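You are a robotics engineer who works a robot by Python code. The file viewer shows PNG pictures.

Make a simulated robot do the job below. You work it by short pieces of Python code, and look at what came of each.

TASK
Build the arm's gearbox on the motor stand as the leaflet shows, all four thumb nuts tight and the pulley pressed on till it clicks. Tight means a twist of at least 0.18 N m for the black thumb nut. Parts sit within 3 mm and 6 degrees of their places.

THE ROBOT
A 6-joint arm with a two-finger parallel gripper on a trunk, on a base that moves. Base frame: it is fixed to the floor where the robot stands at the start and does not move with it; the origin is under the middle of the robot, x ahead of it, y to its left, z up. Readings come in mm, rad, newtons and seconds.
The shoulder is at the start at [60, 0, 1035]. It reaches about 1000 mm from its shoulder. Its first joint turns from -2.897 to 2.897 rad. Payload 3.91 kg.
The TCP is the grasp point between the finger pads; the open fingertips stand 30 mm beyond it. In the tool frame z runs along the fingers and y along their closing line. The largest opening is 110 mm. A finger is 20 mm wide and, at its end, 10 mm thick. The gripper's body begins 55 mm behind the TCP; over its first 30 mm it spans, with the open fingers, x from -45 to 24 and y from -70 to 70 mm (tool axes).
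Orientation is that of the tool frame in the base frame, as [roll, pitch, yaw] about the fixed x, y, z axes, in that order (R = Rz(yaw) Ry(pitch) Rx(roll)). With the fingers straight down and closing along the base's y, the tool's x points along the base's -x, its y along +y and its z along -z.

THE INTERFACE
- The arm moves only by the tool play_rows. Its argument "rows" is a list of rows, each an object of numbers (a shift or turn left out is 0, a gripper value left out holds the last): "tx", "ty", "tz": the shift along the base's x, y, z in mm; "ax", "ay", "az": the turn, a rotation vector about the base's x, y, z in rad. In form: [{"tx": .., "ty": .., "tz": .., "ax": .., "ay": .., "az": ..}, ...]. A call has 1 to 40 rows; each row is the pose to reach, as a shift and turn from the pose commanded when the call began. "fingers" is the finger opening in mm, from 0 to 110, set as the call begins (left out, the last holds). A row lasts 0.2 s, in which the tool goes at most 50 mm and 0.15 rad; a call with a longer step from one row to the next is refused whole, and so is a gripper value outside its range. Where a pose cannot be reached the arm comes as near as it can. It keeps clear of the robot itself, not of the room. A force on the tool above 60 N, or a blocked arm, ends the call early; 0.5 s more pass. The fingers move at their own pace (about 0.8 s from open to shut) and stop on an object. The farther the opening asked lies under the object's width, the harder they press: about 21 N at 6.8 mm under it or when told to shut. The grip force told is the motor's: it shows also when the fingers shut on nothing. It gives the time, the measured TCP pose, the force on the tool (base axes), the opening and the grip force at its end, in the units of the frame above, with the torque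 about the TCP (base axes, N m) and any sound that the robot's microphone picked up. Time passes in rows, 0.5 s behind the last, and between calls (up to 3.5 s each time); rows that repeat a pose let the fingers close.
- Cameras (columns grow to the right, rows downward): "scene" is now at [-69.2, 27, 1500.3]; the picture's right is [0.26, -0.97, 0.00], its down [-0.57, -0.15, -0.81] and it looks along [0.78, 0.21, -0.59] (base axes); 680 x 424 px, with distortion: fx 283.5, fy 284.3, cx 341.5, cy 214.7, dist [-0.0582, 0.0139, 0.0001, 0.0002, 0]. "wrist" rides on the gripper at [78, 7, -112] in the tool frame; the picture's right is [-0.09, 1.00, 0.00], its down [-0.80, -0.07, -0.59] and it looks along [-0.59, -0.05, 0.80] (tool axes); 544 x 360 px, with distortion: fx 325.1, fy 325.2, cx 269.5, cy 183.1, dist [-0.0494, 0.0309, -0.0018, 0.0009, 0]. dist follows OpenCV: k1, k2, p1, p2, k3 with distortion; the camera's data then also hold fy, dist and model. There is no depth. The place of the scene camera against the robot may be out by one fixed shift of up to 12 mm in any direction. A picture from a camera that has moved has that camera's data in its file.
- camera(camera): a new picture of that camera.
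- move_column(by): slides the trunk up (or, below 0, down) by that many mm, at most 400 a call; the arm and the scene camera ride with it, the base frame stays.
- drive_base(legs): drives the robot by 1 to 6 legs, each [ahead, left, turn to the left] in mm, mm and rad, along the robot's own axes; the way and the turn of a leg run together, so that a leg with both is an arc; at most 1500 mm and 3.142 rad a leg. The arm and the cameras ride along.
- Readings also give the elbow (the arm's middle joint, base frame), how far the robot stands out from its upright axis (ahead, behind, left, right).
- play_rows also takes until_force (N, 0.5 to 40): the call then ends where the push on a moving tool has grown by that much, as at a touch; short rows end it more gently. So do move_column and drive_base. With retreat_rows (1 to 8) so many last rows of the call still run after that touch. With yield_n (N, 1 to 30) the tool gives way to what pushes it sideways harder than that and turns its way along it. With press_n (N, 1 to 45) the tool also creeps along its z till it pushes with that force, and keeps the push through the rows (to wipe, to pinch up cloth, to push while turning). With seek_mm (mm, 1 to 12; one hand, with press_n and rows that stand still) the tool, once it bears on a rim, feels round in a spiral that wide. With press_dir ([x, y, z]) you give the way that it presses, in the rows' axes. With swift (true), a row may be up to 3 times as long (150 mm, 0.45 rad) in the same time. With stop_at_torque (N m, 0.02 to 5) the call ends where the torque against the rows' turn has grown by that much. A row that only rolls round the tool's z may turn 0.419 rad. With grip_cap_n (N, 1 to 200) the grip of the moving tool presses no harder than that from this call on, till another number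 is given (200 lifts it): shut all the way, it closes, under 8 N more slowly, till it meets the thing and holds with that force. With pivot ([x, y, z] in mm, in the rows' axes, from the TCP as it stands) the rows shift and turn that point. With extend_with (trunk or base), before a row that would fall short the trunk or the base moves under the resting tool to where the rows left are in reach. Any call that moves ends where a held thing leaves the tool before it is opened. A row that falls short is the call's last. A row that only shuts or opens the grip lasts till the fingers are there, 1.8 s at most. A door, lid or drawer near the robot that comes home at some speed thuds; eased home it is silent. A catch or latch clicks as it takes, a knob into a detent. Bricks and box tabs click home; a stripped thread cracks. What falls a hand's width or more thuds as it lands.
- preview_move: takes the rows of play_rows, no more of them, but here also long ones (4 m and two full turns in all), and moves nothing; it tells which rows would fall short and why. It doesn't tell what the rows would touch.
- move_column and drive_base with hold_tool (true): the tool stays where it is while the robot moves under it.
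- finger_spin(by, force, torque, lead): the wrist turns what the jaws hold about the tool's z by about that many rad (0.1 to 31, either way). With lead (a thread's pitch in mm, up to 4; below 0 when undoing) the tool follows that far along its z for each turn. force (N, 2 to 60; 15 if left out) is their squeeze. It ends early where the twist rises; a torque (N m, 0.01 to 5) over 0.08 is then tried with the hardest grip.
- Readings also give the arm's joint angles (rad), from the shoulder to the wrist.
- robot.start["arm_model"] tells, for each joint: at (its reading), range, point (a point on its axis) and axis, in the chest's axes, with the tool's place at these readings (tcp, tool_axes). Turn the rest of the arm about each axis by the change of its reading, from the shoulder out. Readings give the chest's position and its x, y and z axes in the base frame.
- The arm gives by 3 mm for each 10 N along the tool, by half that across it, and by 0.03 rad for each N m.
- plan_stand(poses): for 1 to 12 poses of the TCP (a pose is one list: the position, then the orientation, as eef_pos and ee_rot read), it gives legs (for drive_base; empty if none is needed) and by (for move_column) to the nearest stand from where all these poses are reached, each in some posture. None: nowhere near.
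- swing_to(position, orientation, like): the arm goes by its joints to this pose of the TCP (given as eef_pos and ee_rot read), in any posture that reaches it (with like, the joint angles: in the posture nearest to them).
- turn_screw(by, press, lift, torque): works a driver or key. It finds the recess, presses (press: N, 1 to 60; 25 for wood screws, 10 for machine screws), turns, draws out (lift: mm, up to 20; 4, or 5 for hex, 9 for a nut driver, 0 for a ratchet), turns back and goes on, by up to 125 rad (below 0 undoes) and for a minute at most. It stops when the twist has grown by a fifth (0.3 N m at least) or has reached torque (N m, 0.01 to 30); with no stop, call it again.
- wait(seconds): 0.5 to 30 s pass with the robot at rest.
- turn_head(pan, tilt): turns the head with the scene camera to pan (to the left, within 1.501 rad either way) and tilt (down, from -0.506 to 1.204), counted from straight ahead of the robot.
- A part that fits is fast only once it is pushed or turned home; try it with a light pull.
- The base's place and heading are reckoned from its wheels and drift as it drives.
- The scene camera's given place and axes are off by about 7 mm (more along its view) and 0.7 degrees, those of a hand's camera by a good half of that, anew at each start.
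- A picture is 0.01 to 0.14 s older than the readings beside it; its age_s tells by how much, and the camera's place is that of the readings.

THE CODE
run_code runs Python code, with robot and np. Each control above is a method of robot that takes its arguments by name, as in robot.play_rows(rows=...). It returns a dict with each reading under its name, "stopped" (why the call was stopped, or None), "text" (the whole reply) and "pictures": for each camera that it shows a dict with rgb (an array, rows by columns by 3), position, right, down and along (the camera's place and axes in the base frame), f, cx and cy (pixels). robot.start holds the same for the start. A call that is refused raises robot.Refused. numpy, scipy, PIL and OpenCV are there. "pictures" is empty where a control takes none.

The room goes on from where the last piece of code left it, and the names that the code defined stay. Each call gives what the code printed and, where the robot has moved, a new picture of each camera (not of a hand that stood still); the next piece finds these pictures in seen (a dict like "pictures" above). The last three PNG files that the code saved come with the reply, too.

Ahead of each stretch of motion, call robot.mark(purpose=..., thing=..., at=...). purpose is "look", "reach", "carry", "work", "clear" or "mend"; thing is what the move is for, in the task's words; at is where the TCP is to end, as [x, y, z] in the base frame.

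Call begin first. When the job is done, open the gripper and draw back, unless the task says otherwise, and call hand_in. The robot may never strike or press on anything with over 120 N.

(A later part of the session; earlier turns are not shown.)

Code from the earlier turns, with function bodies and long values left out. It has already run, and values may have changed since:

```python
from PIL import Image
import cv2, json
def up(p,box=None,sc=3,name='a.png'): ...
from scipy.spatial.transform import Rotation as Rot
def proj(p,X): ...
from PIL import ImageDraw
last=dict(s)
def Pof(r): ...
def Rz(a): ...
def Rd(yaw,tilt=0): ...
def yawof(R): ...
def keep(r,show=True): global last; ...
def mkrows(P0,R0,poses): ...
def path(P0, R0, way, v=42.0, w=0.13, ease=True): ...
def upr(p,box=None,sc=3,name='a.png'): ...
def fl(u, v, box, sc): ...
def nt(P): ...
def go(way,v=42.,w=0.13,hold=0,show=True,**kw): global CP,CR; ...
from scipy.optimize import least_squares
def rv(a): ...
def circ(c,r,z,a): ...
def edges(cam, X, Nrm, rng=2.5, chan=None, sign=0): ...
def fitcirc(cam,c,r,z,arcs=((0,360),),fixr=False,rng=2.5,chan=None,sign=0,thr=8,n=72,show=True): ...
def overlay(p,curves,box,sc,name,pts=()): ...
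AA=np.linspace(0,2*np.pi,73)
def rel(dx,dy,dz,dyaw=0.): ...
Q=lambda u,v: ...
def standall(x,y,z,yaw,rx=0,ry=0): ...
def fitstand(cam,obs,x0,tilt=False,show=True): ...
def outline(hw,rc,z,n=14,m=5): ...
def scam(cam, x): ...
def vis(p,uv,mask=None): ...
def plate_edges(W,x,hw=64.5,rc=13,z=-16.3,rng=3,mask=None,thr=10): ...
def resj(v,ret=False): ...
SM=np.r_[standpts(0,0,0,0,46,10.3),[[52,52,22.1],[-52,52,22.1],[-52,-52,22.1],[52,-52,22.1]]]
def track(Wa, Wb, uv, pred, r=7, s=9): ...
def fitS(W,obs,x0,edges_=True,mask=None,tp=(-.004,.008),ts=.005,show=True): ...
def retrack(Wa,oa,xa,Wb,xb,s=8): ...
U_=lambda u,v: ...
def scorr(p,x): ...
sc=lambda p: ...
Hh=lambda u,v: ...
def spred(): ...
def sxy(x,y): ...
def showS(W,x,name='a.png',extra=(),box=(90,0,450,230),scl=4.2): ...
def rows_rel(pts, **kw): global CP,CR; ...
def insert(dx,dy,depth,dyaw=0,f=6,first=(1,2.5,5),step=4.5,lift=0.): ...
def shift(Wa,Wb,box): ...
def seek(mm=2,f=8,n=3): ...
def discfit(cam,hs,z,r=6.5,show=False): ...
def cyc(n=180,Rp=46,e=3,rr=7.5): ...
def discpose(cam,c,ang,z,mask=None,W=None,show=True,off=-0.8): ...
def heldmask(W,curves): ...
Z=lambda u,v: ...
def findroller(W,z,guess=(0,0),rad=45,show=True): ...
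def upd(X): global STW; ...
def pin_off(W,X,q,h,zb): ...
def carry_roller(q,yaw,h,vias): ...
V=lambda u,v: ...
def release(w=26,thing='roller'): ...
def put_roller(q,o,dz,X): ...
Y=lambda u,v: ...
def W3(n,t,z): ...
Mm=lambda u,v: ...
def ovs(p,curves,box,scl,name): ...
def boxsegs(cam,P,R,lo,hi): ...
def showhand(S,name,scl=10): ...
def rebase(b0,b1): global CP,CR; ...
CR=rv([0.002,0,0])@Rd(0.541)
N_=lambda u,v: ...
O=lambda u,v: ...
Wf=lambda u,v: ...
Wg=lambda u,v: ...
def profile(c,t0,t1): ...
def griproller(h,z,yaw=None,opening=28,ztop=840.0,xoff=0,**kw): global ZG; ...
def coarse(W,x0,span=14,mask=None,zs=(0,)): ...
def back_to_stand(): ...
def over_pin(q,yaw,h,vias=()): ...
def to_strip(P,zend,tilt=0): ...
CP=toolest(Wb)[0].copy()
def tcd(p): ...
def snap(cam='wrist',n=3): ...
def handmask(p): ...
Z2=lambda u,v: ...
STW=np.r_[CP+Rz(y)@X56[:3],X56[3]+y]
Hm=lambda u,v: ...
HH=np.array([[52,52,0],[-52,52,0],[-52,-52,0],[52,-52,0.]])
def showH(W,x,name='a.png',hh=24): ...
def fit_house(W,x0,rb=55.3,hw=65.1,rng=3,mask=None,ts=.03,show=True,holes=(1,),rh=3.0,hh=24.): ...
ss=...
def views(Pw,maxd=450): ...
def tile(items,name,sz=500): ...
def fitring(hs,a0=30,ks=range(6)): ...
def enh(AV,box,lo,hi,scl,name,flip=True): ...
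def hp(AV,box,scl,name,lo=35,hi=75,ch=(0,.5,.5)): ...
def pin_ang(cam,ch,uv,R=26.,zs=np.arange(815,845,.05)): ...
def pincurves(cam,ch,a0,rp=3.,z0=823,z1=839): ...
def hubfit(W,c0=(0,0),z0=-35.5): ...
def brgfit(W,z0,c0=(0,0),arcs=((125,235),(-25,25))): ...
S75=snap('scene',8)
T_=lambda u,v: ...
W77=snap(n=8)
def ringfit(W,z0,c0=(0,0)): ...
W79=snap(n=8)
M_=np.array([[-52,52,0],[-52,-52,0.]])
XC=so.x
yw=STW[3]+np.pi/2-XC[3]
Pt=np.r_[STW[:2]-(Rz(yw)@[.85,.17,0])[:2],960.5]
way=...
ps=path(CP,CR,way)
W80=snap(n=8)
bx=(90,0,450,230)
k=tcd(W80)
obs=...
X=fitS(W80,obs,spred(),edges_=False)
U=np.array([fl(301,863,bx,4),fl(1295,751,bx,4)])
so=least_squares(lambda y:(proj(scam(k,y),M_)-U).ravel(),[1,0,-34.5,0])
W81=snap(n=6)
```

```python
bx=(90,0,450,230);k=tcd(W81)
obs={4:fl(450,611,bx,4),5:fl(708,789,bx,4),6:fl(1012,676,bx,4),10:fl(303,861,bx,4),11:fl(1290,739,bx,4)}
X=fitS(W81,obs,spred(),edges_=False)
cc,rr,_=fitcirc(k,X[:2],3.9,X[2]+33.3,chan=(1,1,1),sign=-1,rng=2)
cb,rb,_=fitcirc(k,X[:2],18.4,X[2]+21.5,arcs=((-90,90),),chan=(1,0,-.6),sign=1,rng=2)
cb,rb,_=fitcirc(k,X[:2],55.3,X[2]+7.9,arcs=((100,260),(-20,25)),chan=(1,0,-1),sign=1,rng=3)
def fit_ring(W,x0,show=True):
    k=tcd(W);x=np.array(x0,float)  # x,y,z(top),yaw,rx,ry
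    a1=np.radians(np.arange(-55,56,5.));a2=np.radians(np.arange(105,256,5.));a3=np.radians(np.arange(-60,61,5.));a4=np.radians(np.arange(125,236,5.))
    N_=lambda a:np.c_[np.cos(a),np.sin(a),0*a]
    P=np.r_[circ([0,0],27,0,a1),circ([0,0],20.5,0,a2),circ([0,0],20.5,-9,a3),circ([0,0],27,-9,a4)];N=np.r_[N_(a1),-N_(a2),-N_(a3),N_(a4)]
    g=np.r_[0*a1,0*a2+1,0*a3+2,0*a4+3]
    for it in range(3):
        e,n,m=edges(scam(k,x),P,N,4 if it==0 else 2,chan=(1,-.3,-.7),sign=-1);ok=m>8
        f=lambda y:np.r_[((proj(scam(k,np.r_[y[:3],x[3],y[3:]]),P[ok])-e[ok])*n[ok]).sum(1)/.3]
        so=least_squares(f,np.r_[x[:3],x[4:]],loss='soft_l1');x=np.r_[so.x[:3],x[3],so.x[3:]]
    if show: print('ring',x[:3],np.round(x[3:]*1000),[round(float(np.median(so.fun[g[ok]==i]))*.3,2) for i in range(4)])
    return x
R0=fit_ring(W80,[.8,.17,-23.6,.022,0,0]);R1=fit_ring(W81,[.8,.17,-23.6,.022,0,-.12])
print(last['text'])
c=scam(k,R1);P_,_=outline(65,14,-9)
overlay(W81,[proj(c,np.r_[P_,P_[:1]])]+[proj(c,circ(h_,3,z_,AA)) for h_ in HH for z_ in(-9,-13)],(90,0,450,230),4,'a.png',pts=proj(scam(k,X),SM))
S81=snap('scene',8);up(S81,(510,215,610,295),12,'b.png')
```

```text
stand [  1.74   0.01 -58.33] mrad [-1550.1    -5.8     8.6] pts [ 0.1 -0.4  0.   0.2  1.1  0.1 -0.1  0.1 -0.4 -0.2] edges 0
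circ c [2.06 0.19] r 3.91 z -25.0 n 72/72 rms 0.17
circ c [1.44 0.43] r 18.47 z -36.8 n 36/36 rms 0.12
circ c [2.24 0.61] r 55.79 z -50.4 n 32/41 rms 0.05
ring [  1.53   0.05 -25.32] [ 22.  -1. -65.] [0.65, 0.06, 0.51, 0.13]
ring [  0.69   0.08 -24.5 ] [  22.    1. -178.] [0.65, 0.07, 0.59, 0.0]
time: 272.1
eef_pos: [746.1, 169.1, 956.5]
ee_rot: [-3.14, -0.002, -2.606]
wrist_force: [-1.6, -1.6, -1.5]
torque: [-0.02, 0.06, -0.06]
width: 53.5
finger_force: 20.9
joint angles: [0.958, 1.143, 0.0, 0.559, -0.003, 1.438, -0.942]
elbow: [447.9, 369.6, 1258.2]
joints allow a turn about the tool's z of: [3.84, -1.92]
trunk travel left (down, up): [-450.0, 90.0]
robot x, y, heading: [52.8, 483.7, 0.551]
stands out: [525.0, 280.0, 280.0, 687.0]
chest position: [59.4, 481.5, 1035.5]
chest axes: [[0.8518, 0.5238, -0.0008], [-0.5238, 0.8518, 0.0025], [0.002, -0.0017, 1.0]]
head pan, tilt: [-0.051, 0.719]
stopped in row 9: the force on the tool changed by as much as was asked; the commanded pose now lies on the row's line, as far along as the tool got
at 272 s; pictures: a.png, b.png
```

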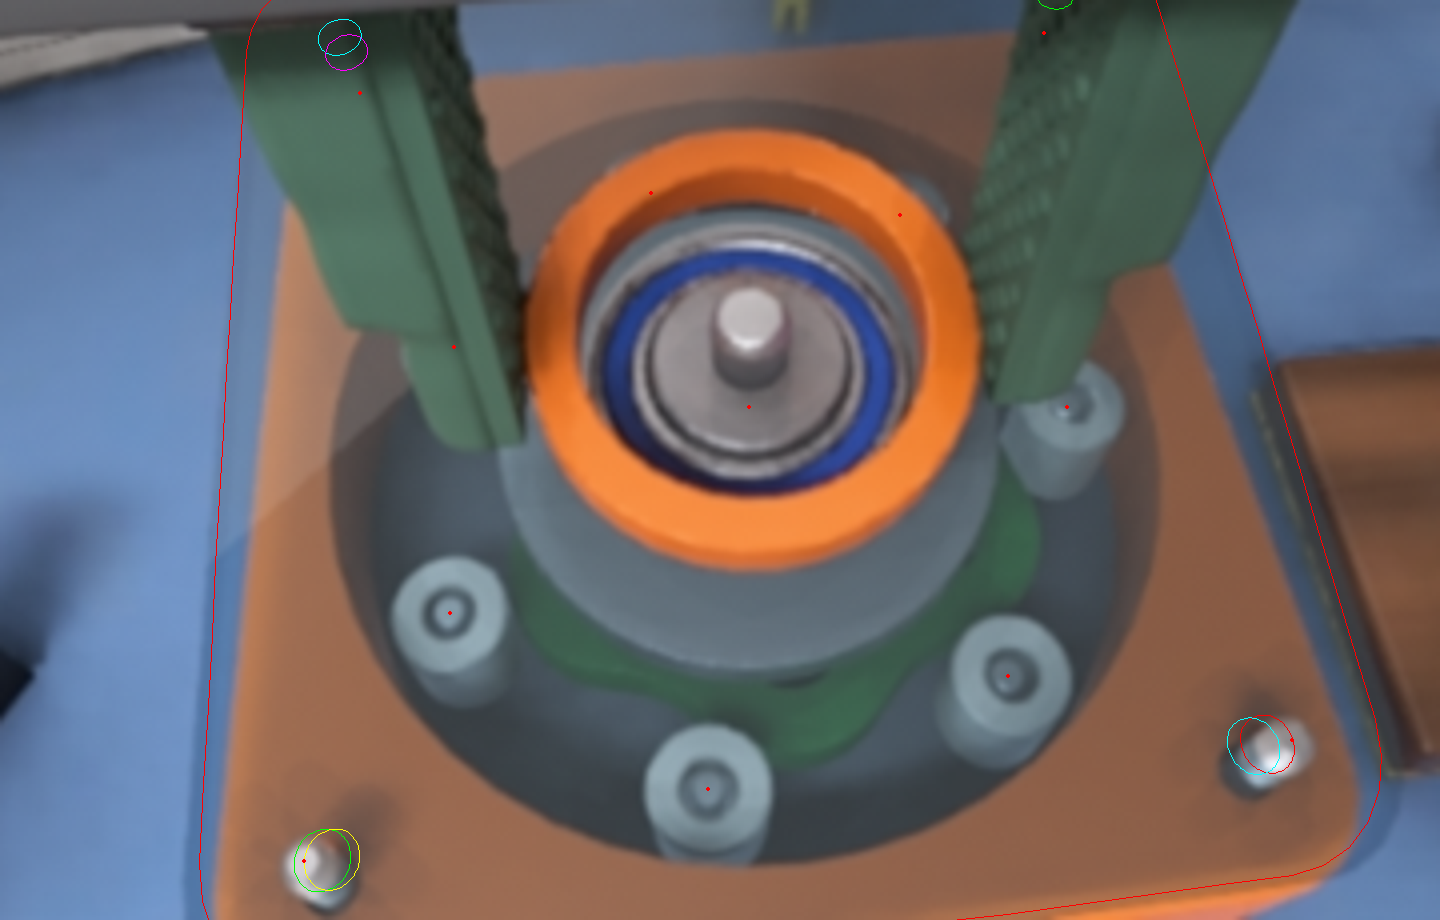

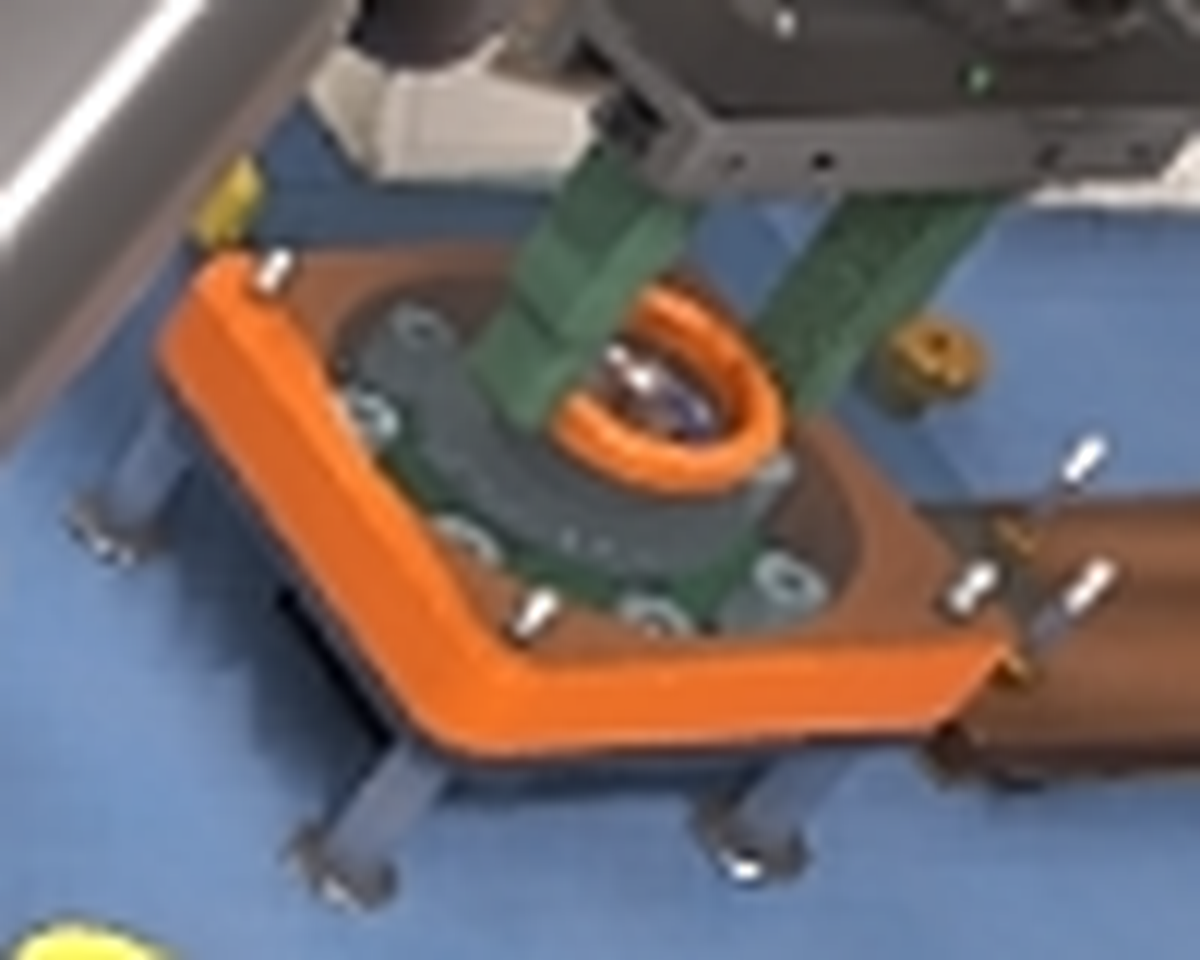

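```python
th=.113
y=yawof(CR);ax_=Rz(y)@[0,1.,0];pv=CP+Rz(y)@[-50.3,0,-40.5];sh=Rz(y)@[.45,0,0]
ps=[]
for f_ in(.2,.4,.6,.8,1.):
    R_=rv(ax_*th*f_);ps.append((pv+R_@(CP-pv)+sh*min(1,2*f_),R_@CR))
for d_ in(2.5,5,7.5,10): ps.append((ps[4][0]-[0,0,d_],ps[4][1]))
robot.mark(purpose='mend',thing='cover',at=ps[-2][0].tolist())
r=robot.play_rows(rows=mkrows(CP,CR,ps),until_force=7);keep(r)
print([np.round(p-Pof(r),1) for p,_ in ps])
PSx=ps
W82=snap(n=6);upr(W82,(90,0,450,230),4,'a.png');S82=snap('scene',8);up(S82,(510,215,610,295),12,'b.png')
```

```text
pos [748.8 171.  947.5] yaw 0.537 z [ -92.  -61. -994.] F [-0.3, -0.4, 0.8] T [-0.11, -0.08, 0.04] w 53.1 g 21.3 stop stopped in row 9: the force on the tool changed by as much as was asked; the commanded pose now lies on the row's line, as far along as the tool got
   > joints allow a turn about the tool's z of: [3.84, -2.094]
   > stopped in row 9: the force on the tool changed by as much as was asked; the commanded pose now lies on the row's line, as far along as the tool got
[array([-2.5, -1.7,  7.9]), array([-1.6, -1.1,  6.7]), array([-0.8, -0.6,  5.5]), array([-0.1, -0.2,  4.3]), array([0.6, 0.2, 3.1]), array([0.6, 0.2, 0.6]), array([ 0.6,  0.2, -1.9]), array([ 0.6,  0.2, -4.4]), array([ 0.6,  0.2, -6.9])]
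at 274 s; pictures: scene, wrist, a.png, b.png
```

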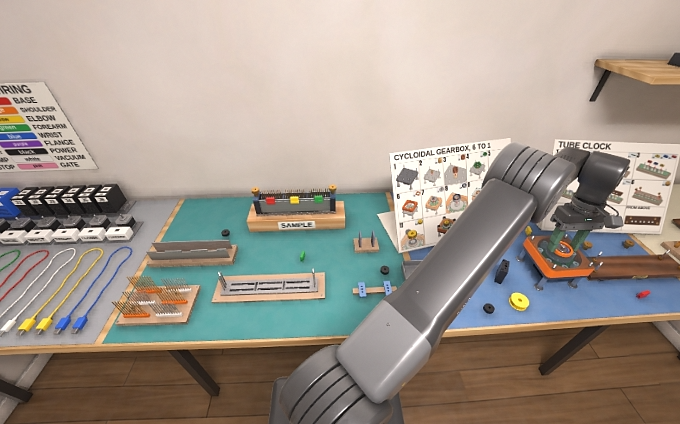

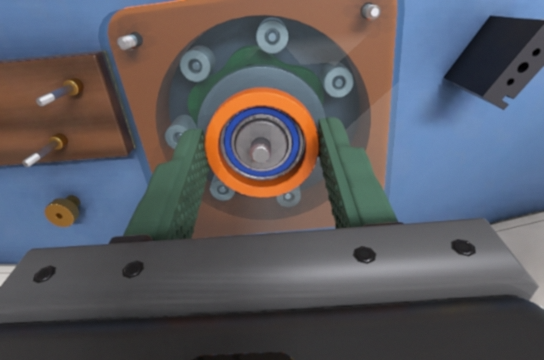

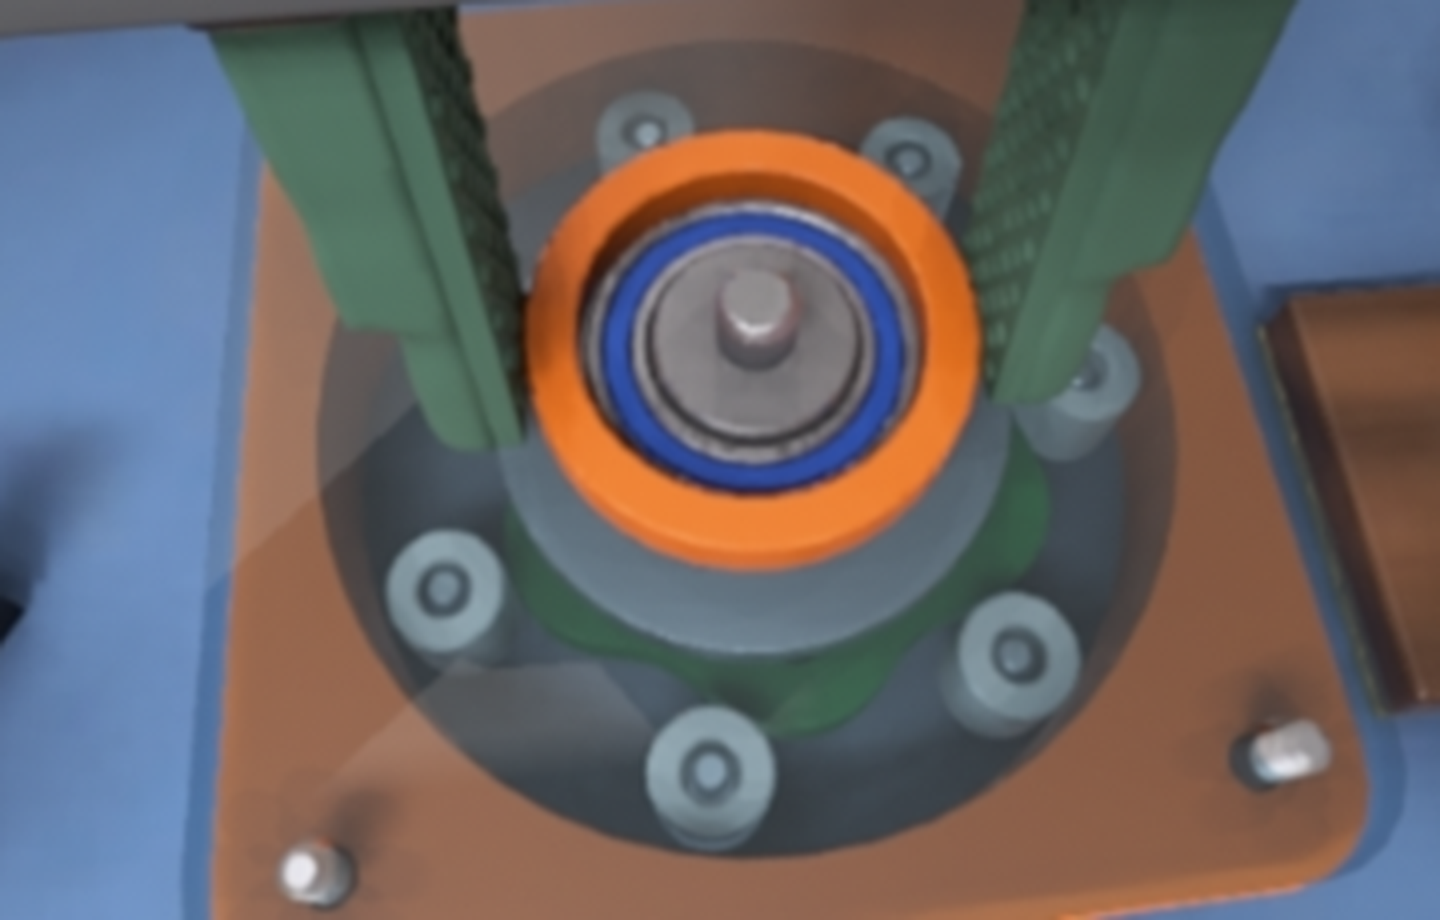

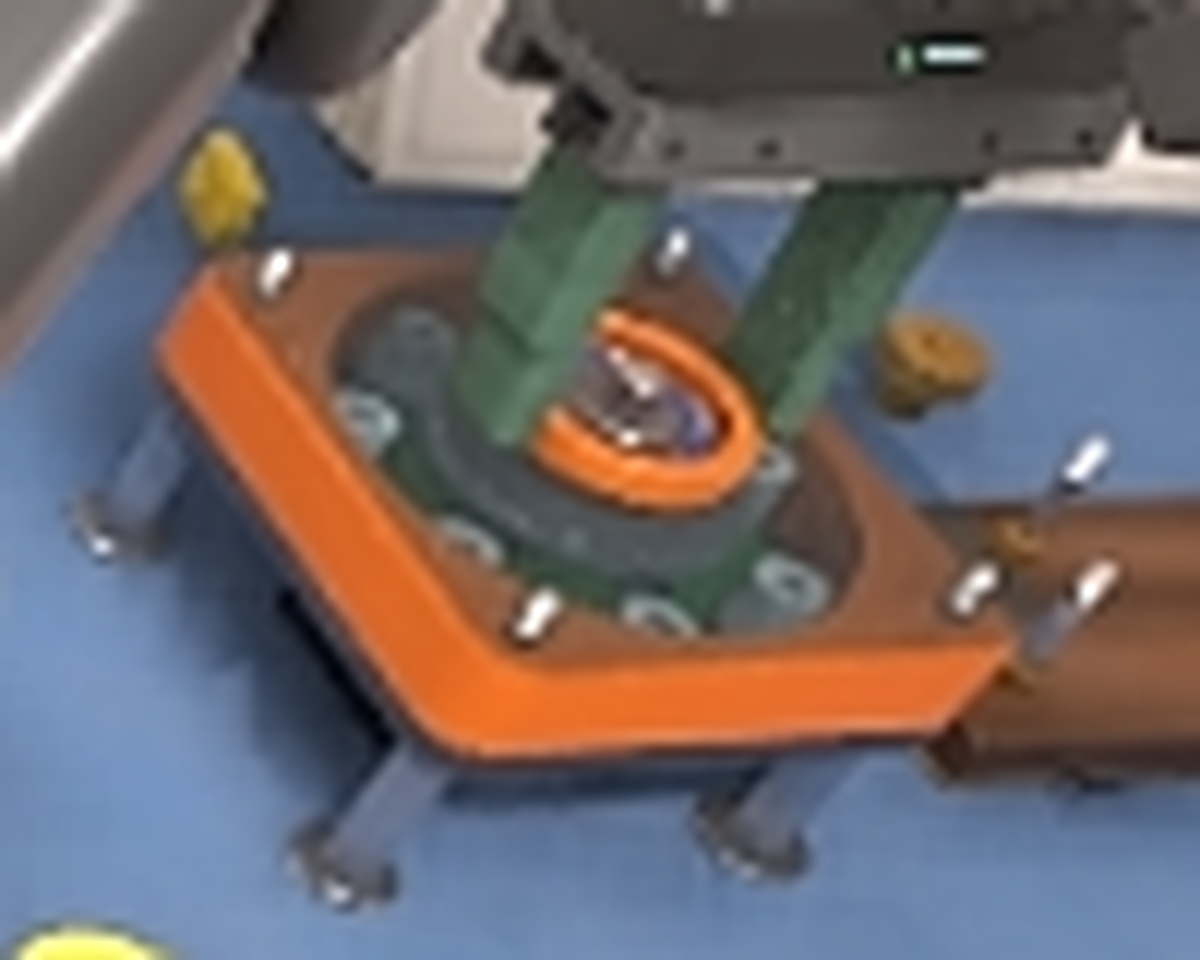

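```python
CP,CR=PSx[4][0]-[0,0,3.1],PSx[4][1].copy()
print(Rot.from_matrix(Rd(yawof(CR),-th)@CR.T).as_rotvec())
TILT=-th;W82['tilt']=TILT
bx=(90,0,450,230);k=tcd(W82)
obs={4:fl(444,588,bx,4),5:fl(711,772,bx,4),6:fl(1017,654,bx,4),2:fl(649,132,bx,4),1:fl(909,160,bx,4),10:fl(300,873,bx,4),11:fl(1308,745,bx,4)}
X=fitS(W82,obs,spred(),edges_=False)
cc,rr,_=fitcirc(k,X[:2],3.9,X[2]+33.3,chan=(1,1,1),sign=-1,rng=2)
cb,rb,_=fitcirc(k,X[:2],18.4,X[2]+21.5,arcs=((-120,120),),chan=(1,0,-.6),sign=1,rng=2)
cb,rb,_=fitcirc(k,X[:2],55.3,X[2]+7.9,arcs=((100,260),(-20,25)),chan=(1,0,-1),sign=1,rng=3)
R2=fit_ring(W82,[-2,.17,-24,.022,0,-.06]);print('ring top over pin tips',R2[2]+1.6-X[2])
c=scam(k,X);P_,_=outline(65,14,8)
overlay(W82,[proj(c,np.r_[P_,P_[:1]])]+[proj(c,circ(h_,3,z_,AA)) for h_ in HH for z_ in(8,12)]+[proj(c,circ([0,0],27,21,AA))],(90,0,450,230),4,'a.png',pts=proj(scam(k,X),SM))
```

```text
[ 0. -0. -0.]
stand [ -2.96  -0.31 -49.31] mrad [-1546.9    -4.1     3.2] pts [ 0.  -0.1  0.1  0.3  0.3 -0.1  0.5 -0.5 -0.2  0.1 -0.1  0.1 -0.5 -0.1] edges 0
circ c [-2.96 -0.08] r 3.91 z -16.0 n 72/72 rms 0.15
circ c [-3.25  0.07] r 18.40 z -27.8 n 48/48 rms 0.14
circ c [-2.66  0.25] r 55.61 z -41.4 n 32/41 rms 0.05
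ring [ -1.87   0.06 -24.66] [ 22. -56. -42.] [0.41, 0.12, 0.96, 0.09]
ring top over pin tips 26.245263254082545
at 274 s; pictures: a.png
```

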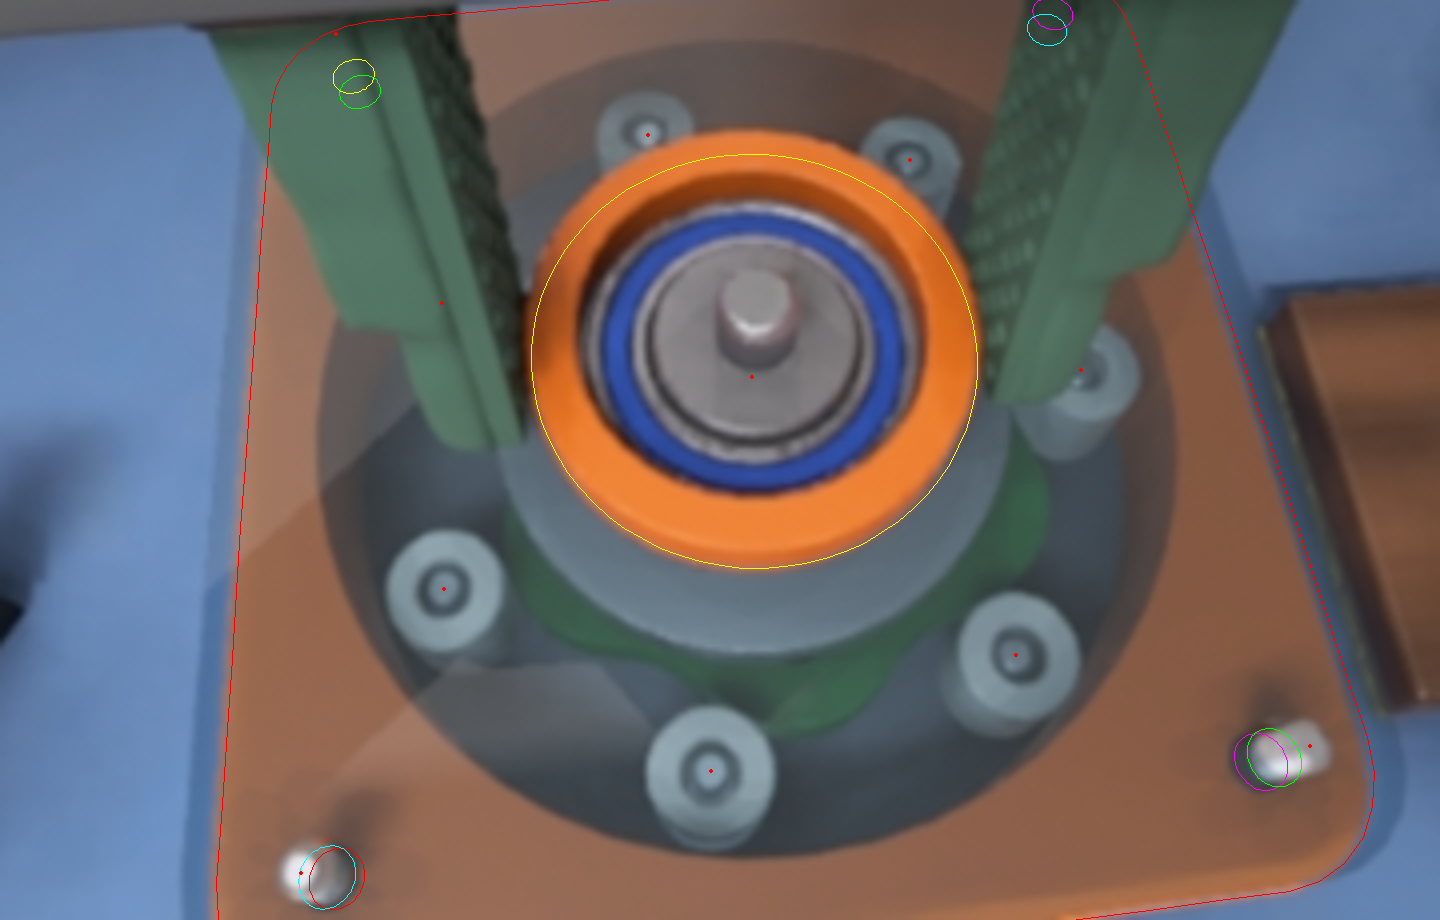

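```python
ims=[robot.camera(camera='scene')['pictures']['scene']['rgb'].astype(float) for i in range(12)]
A_=np.mean(ims,0).astype(np.uint8)
o=Image.new('RGB',(1400,700))
o.paste(Image.fromarray(A_).crop((525,225,605,281)).resize((1000,700),Image.LANCZOS),(0,0))
o.paste(Image.fromarray(A_).crop((558,228,574,244)).resize((350,350),Image.LANCZOS),(1020,0))
o.paste(Image.fromarray(S75['rgb']).crop((558,228,574,244)).resize((350,350),Image.LANCZOS),(1020,350))
o.save('a.png')
ims=[robot.camera(camera='wrist')['pictures']['wrist']['rgb'].astype(float) for i in range(16)]
A_=np.mean(ims,0).astype(np.uint8)
tile([({'rgb':A_},(125,42),25),({'rgb':A_},(372,20),20)],'b.png',700)
print(last['text'])
```

```text
time: 274.5
eef_pos: [748.8, 171.0, 947.5]
ee_rot: [-3.136, -0.111, -2.605]
wrist_force: [-0.3, -0.4, 0.8]
torque: [-0.11, -0.08, 0.04]
width: 53.1
finger_force: 21.3
joint angles: [0.929, 1.196, 0.0, 0.492, -0.091, 1.515, -0.904]
elbow: [461.2, 372.4, 1237.8]
joints allow a turn about the tool's z of: [3.84, -2.094]
trunk travel left (down, up): [-450.0, 90.0]
robot x, y, heading: [52.8, 483.8, 0.551]
stands out: [552.0, 280.0, 280.0, 686.0]
chest position: [59.4, 481.9, 1035.5]
chest axes: [[0.8517, 0.524, -0.001], [-0.524, 0.8517, 0.0022], [0.002, -0.0013, 1.0]]
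head pan, tilt: [-0.051, 0.719]
stopped in row 9: the force on the tool changed by as much as was asked; the commanded pose now lies on the row's line, as far along as the tool got
at 274 s; pictures: a.png, b.png
```

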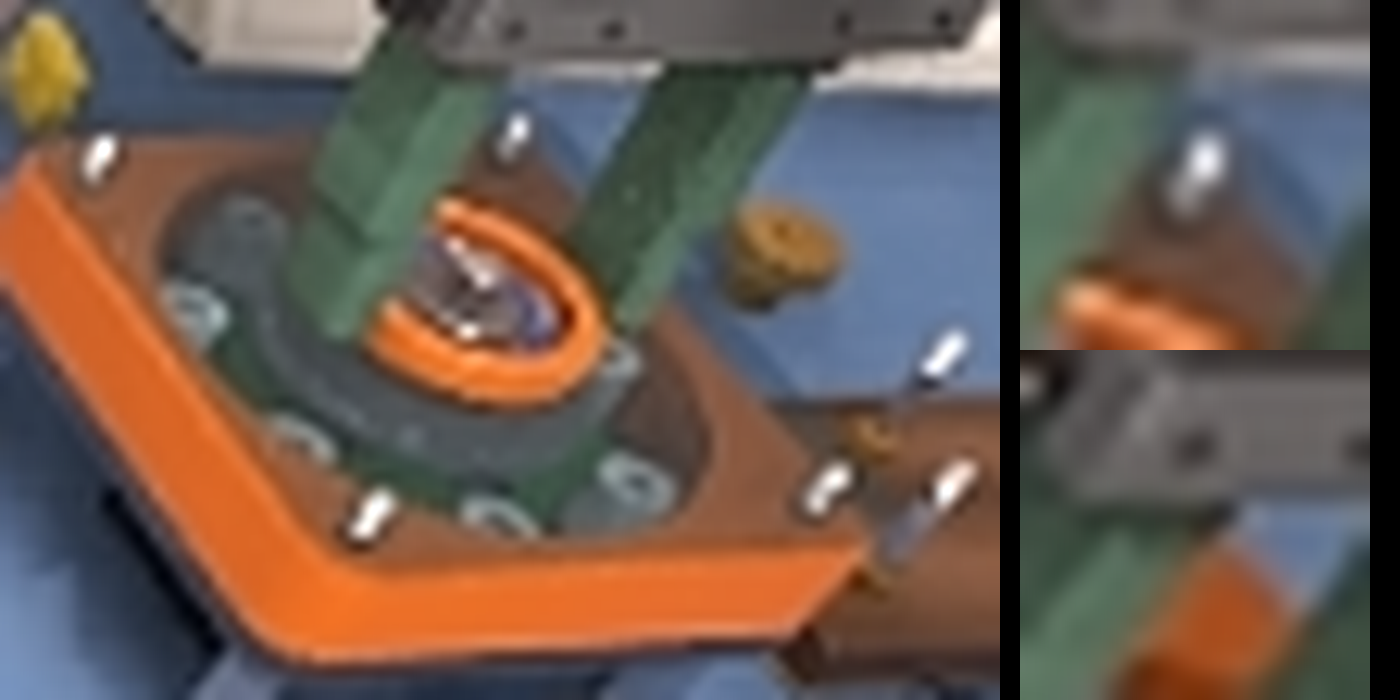

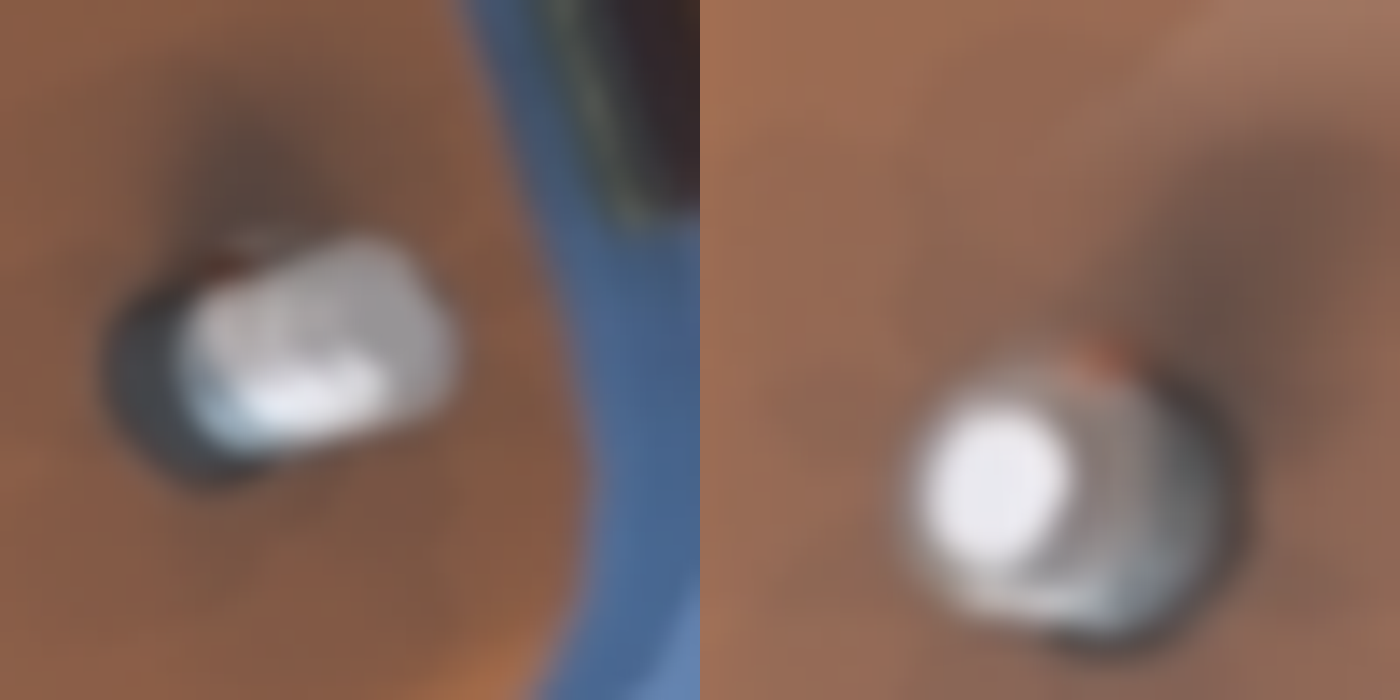

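```python
release(62,'cover');print(last['text'][-200:])
W83=snap(n=8);upr(W83,(90,0,450,230),4,'a.png');S83=snap('scene',8);up(S83,(510,215,610,295),12,'b.png')
```

```text
tands out: [552.0, 280.0, 280.0, 686.0]
chest position: [59.4, 481.8, 1035.6]
chest axes: [[0.8518, 0.5239, -0.0011], [-0.5239, 0.8518, 0.0022], [0.0021, -0.0014, 1.0]]
head pan, tilt: [-0.051, 0.719]
at 275 s; pictures: scene, wrist, a.png, b.png
```

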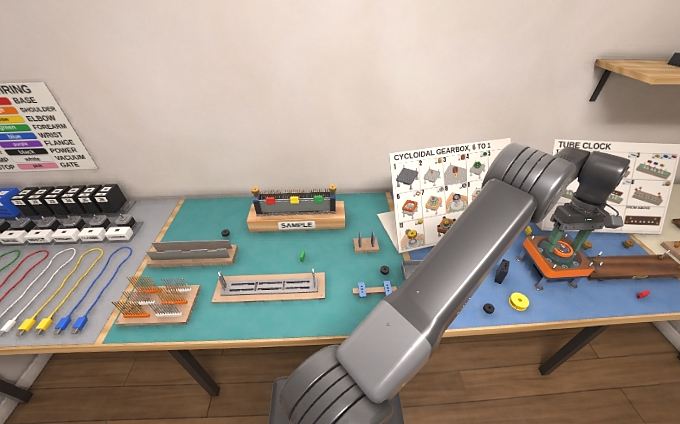

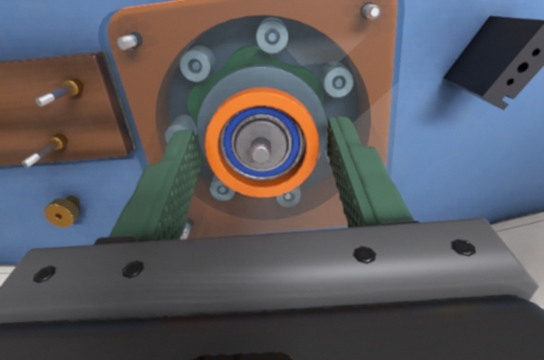

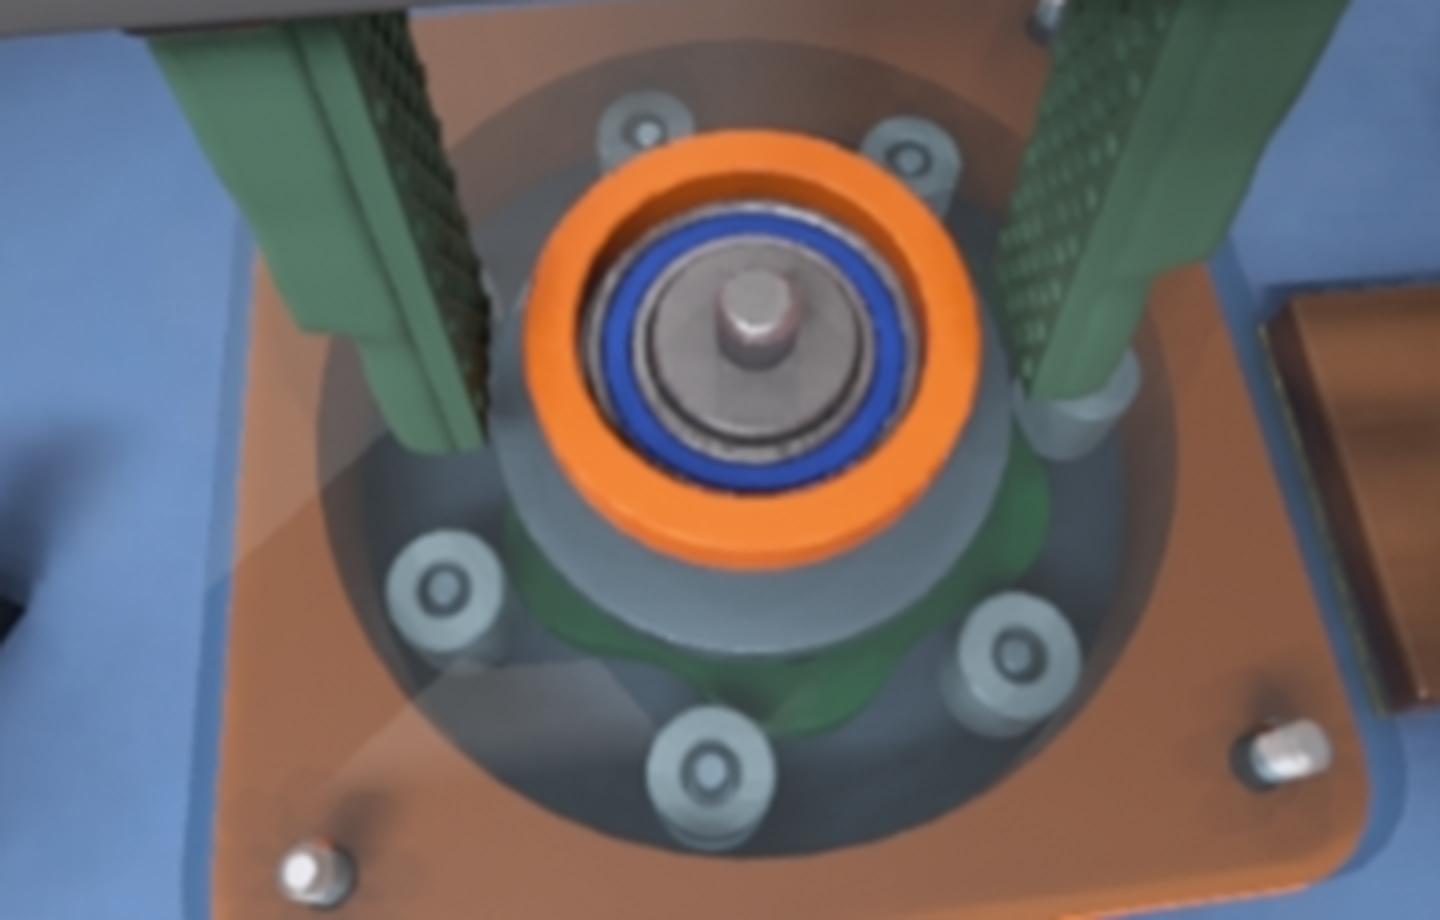

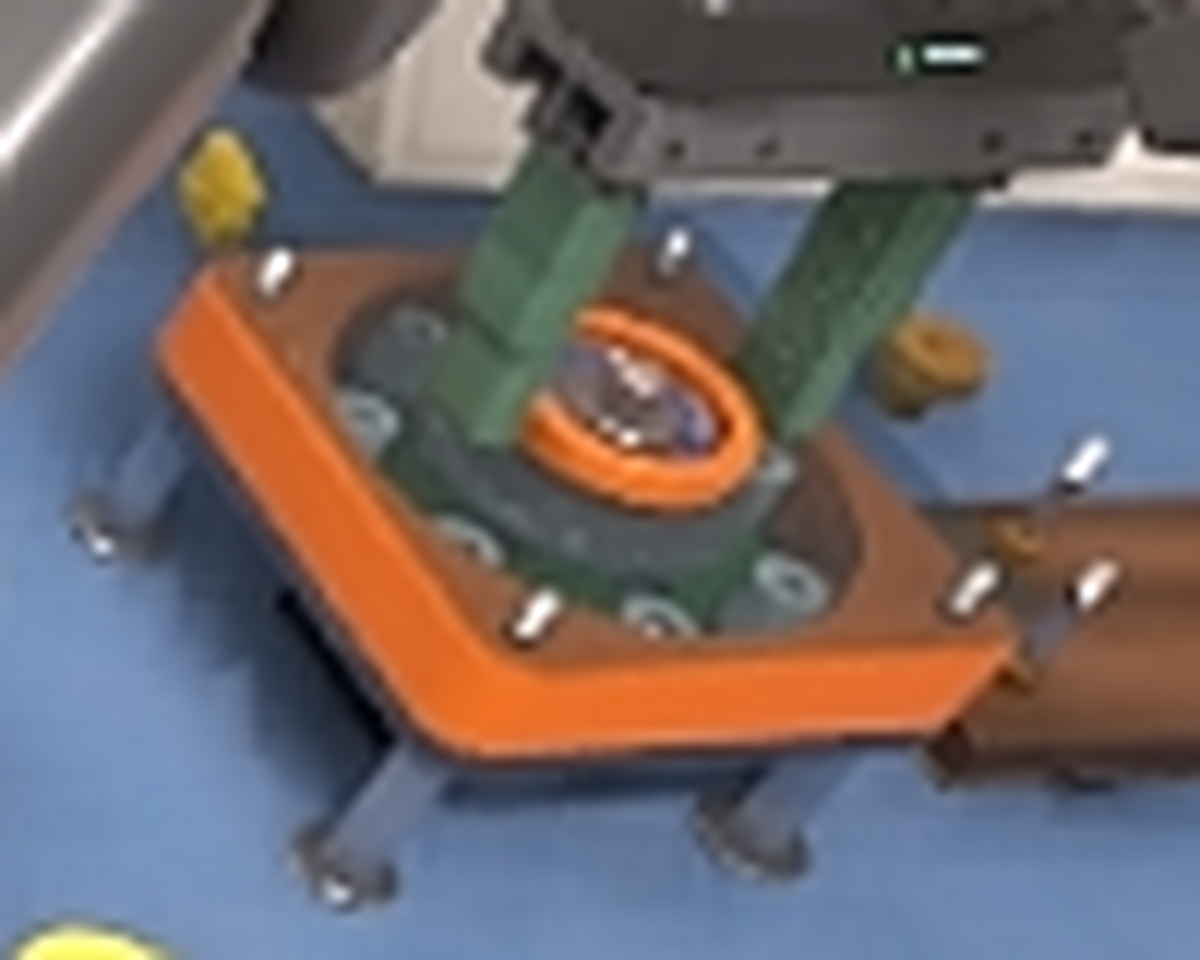

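```python
ims=[robot.camera(camera='wrist')['pictures']['wrist']['rgb'].astype(float) for i in range(16)]
W83['rgb']=np.mean(ims,0).round().astype(np.uint8)
X83=X.copy();k=tcd(W83);c=scam(k,X83)
from scipy.ndimage import map_coordinates
import matplotlib
matplotlib.use('Agg')
import matplotlib.pyplot as plt
fig,axs=plt.subplots(3,4,figsize=(16,10))
def prof(cam,P0,d,z,ss):
    uv=proj(cam,np.c_[P0[0]+ss*d[0],P0[1]+ss*d[1],0*ss+z]);im=cam['rgb'].astype(float)
    return np.stack([map_coordinates(im[...,j],[uv[:,1],uv[:,0]],order=3) for j in range(3)],1)
ss=np.arange(60,74,.1)
for i,y_ in enumerate((-45,-20,0,20)):
    for j,sg in enumerate((-1,1)):
        pr=np.mean([prof(c,(0,y_+dy),(sg,0),7.9,ss) for dy in range(-4,5)],0)
        for q,col in enumerate('rgb'): axs[j,i].plot(ss,pr[:,q],col)
        axs[j,i].set_title('y=%d side %d'%(y_,sg));axs[j,i].grid()
for i,x_ in enumerate((20,30,40,50)):
    pr=np.mean([prof(c,(x_+dx,0),(0,-1),7.9,ss) for dx in range(-3,4)],0)
    for q,col in enumerate('rgb'): axs[2,i].plot(ss,pr[:,q],col)
    axs[2,i].grid()
plt.savefig('a.png',dpi=85);print(c['position'])
```

```text
Traceback (most recent call last):
  File "code152", line 5, in <module>
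    import matplotlib
ModuleNotFoundError: No module named 'matplotlib'
at 275 s; pictures: none, as the robot has not moved
```

```python
def rect(cam,z,x0,x1,y0,y1,res,name=None):
    xs=np.arange(x0,x1,res);ys=np.arange(y1,y0,-res);XX,YY=np.meshgrid(xs,ys)
    uv=proj(cam,np.c_[XX.ravel(),YY.ravel(),np.full(XX.size,z)]).reshape(*XX.shape,2).astype(np.float32)
    o=cv2.remap(cam['rgb'],uv[...,0],uv[...,1],cv2.INTER_CUBIC)
    if name: Image.fromarray(o).save(name)
    return o
o=rect(c,7.9,-78,78,-72,72,.125);im=Image.fromarray(o);d=ImageDraw.Draw(im)
Tp=lambda P:[((p[0]+78)*8,(72-p[1])*8) for p in P]
P_,_=outline(65,14,0);d.line(Tp(np.r_[P_,P_[:1]]),fill=(255,0,0))
cp=c['position']
for dz,col in((4,(0,255,0)),(8,(255,255,0))):
    s_=(cp[2]-7.9)/(cp[2]-7.9-dz);Q_=cp[:2]+(P_[:,:2]-cp[:2])*s_;d.line(Tp(np.r_[Q_,Q_[:1]]),fill=col)
im.save('a.png');print(cp)
def prof(cam,P0,d,z,ss):
    uv=proj(cam,np.c_[P0[0]+ss*d[0],P0[1]+ss*d[1],0*ss+z]);im=cam['rgb'].astype(float)
    return np.stack([map_coordinates(im[...,j],[uv[:,1],uv[:,0]],order=3) for j in range(3)],1)
ss=np.arange(61,74,.1)
for y_ in(-45,-25,-5,15):
    o=[]
    for sg in(-1,1):
        pr=np.mean([prof(c,(0,y_+dy),(sg,0),7.9,ss) for dy in range(-4,5)],0)
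        g1=np.gradient(pr[:,2]-pr[:,0]);e1=ss[g1.argmax()];g2=np.gradient(pr[:,2])*(ss>e1+1.4);e2=ss[g2.argmax()];o+=[e1,e2]
    wh=o[0]+o[2];wc_=o[1]+o[3];print(y_,np.round(o,1),'cover top over housing %.1f'%((cp[2]-7.9)*(1-wh/wc_)))
```

```text
[-11.43 -61.91 167.  ]
-45 [65.8 68.9 64.3 72.9] cover top over housing 13.1
-25 [65.7 68.9 64.3 73.4] cover top over housing 13.8
-5 [65.7 69.  64.4 73.9] cover top over housing 14.3
15 [65.6 69.  69.8 71.2] cover top over housing 5.4
at 275 s; pictures: a.png
```

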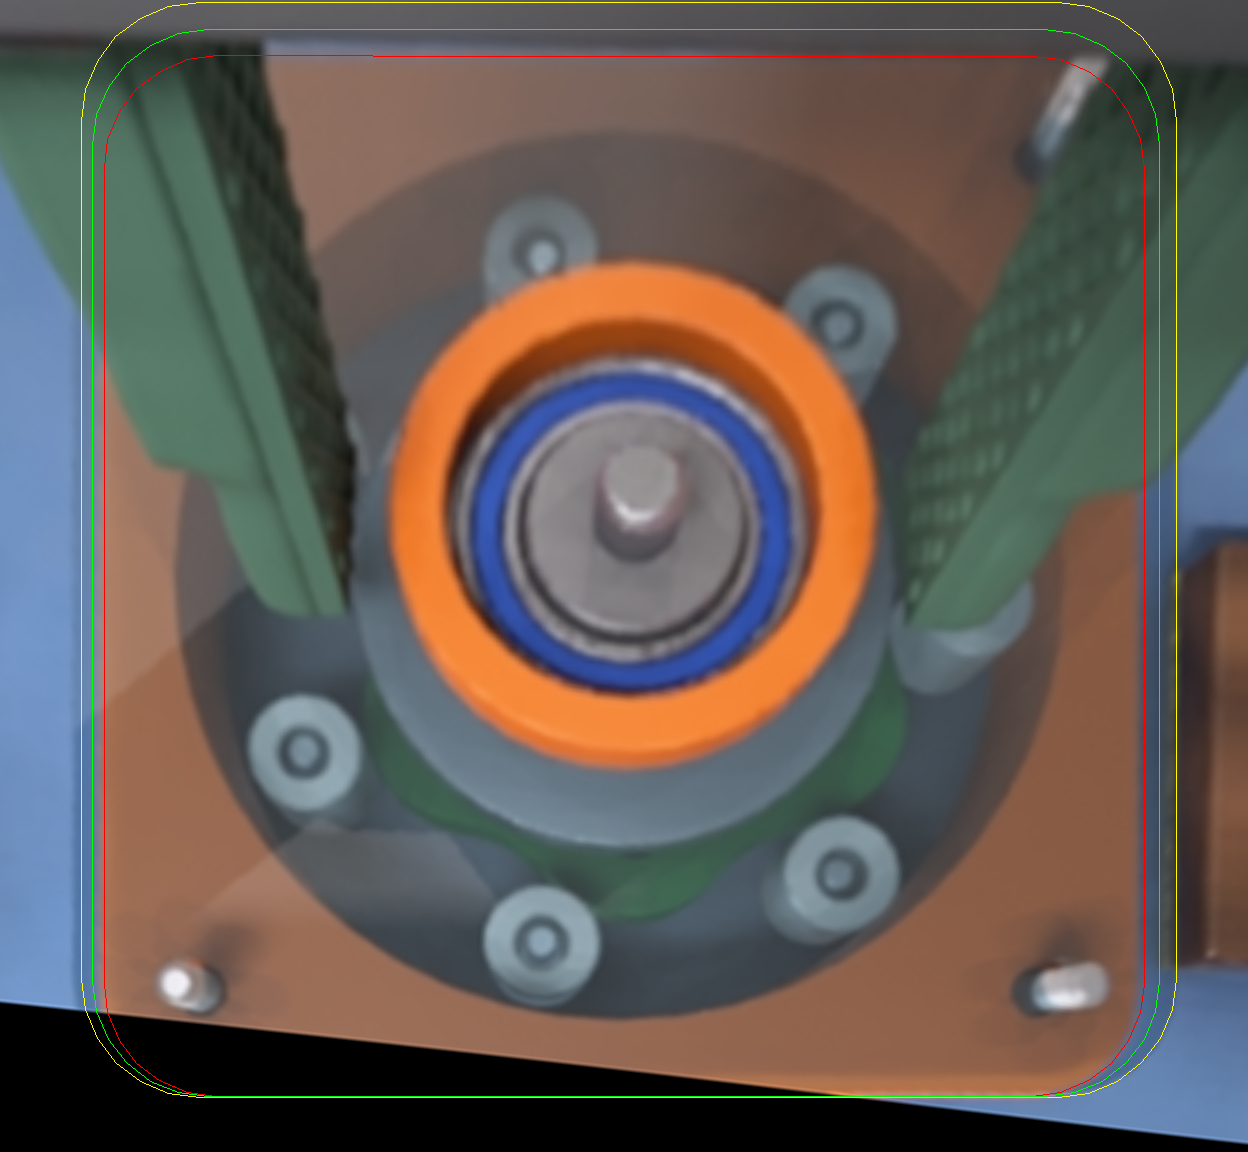

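```python
def rectshow(cam,z,name,extra=(),lim=(-78,78,-75,72),gain=None):
    o=rect(cam,z,*lim,.125)
    if gain: o=np.clip((o.astype(float)-gain[0])*gain[1],0,255).astype(np.uint8)
    im=Image.fromarray(o);d=ImageDraw.Draw(im);Tp=lambda P:[((p[0]-lim[0])*8,(lim[3]-p[1])*8) for p in P]
    for e in extra: d.line(Tp(e),fill=(255,0,0))
    im.save(name)
P_,_=outline(65,14,0)
ex=[np.r_[P_,P_[:1]]]+[circ(h_,3,0,AA) for h_ in HH]
c77=scam(tcd(W77),[12.04,-2.32,-71.96,.0177-np.pi/2]);print(c77['position'])
rectshow(c77,2,'a.png',ex,gain=(50,2.5))
c79=scam(tcd(W79),[.74,.16,-34.5,.0226-np.pi/2]);rectshow(c79,2,'b.png',ex,gain=(50,2.5))
```

```text
[-14.24 -89.27 181.78]
at 275 s; pictures: a.png, b.png
```

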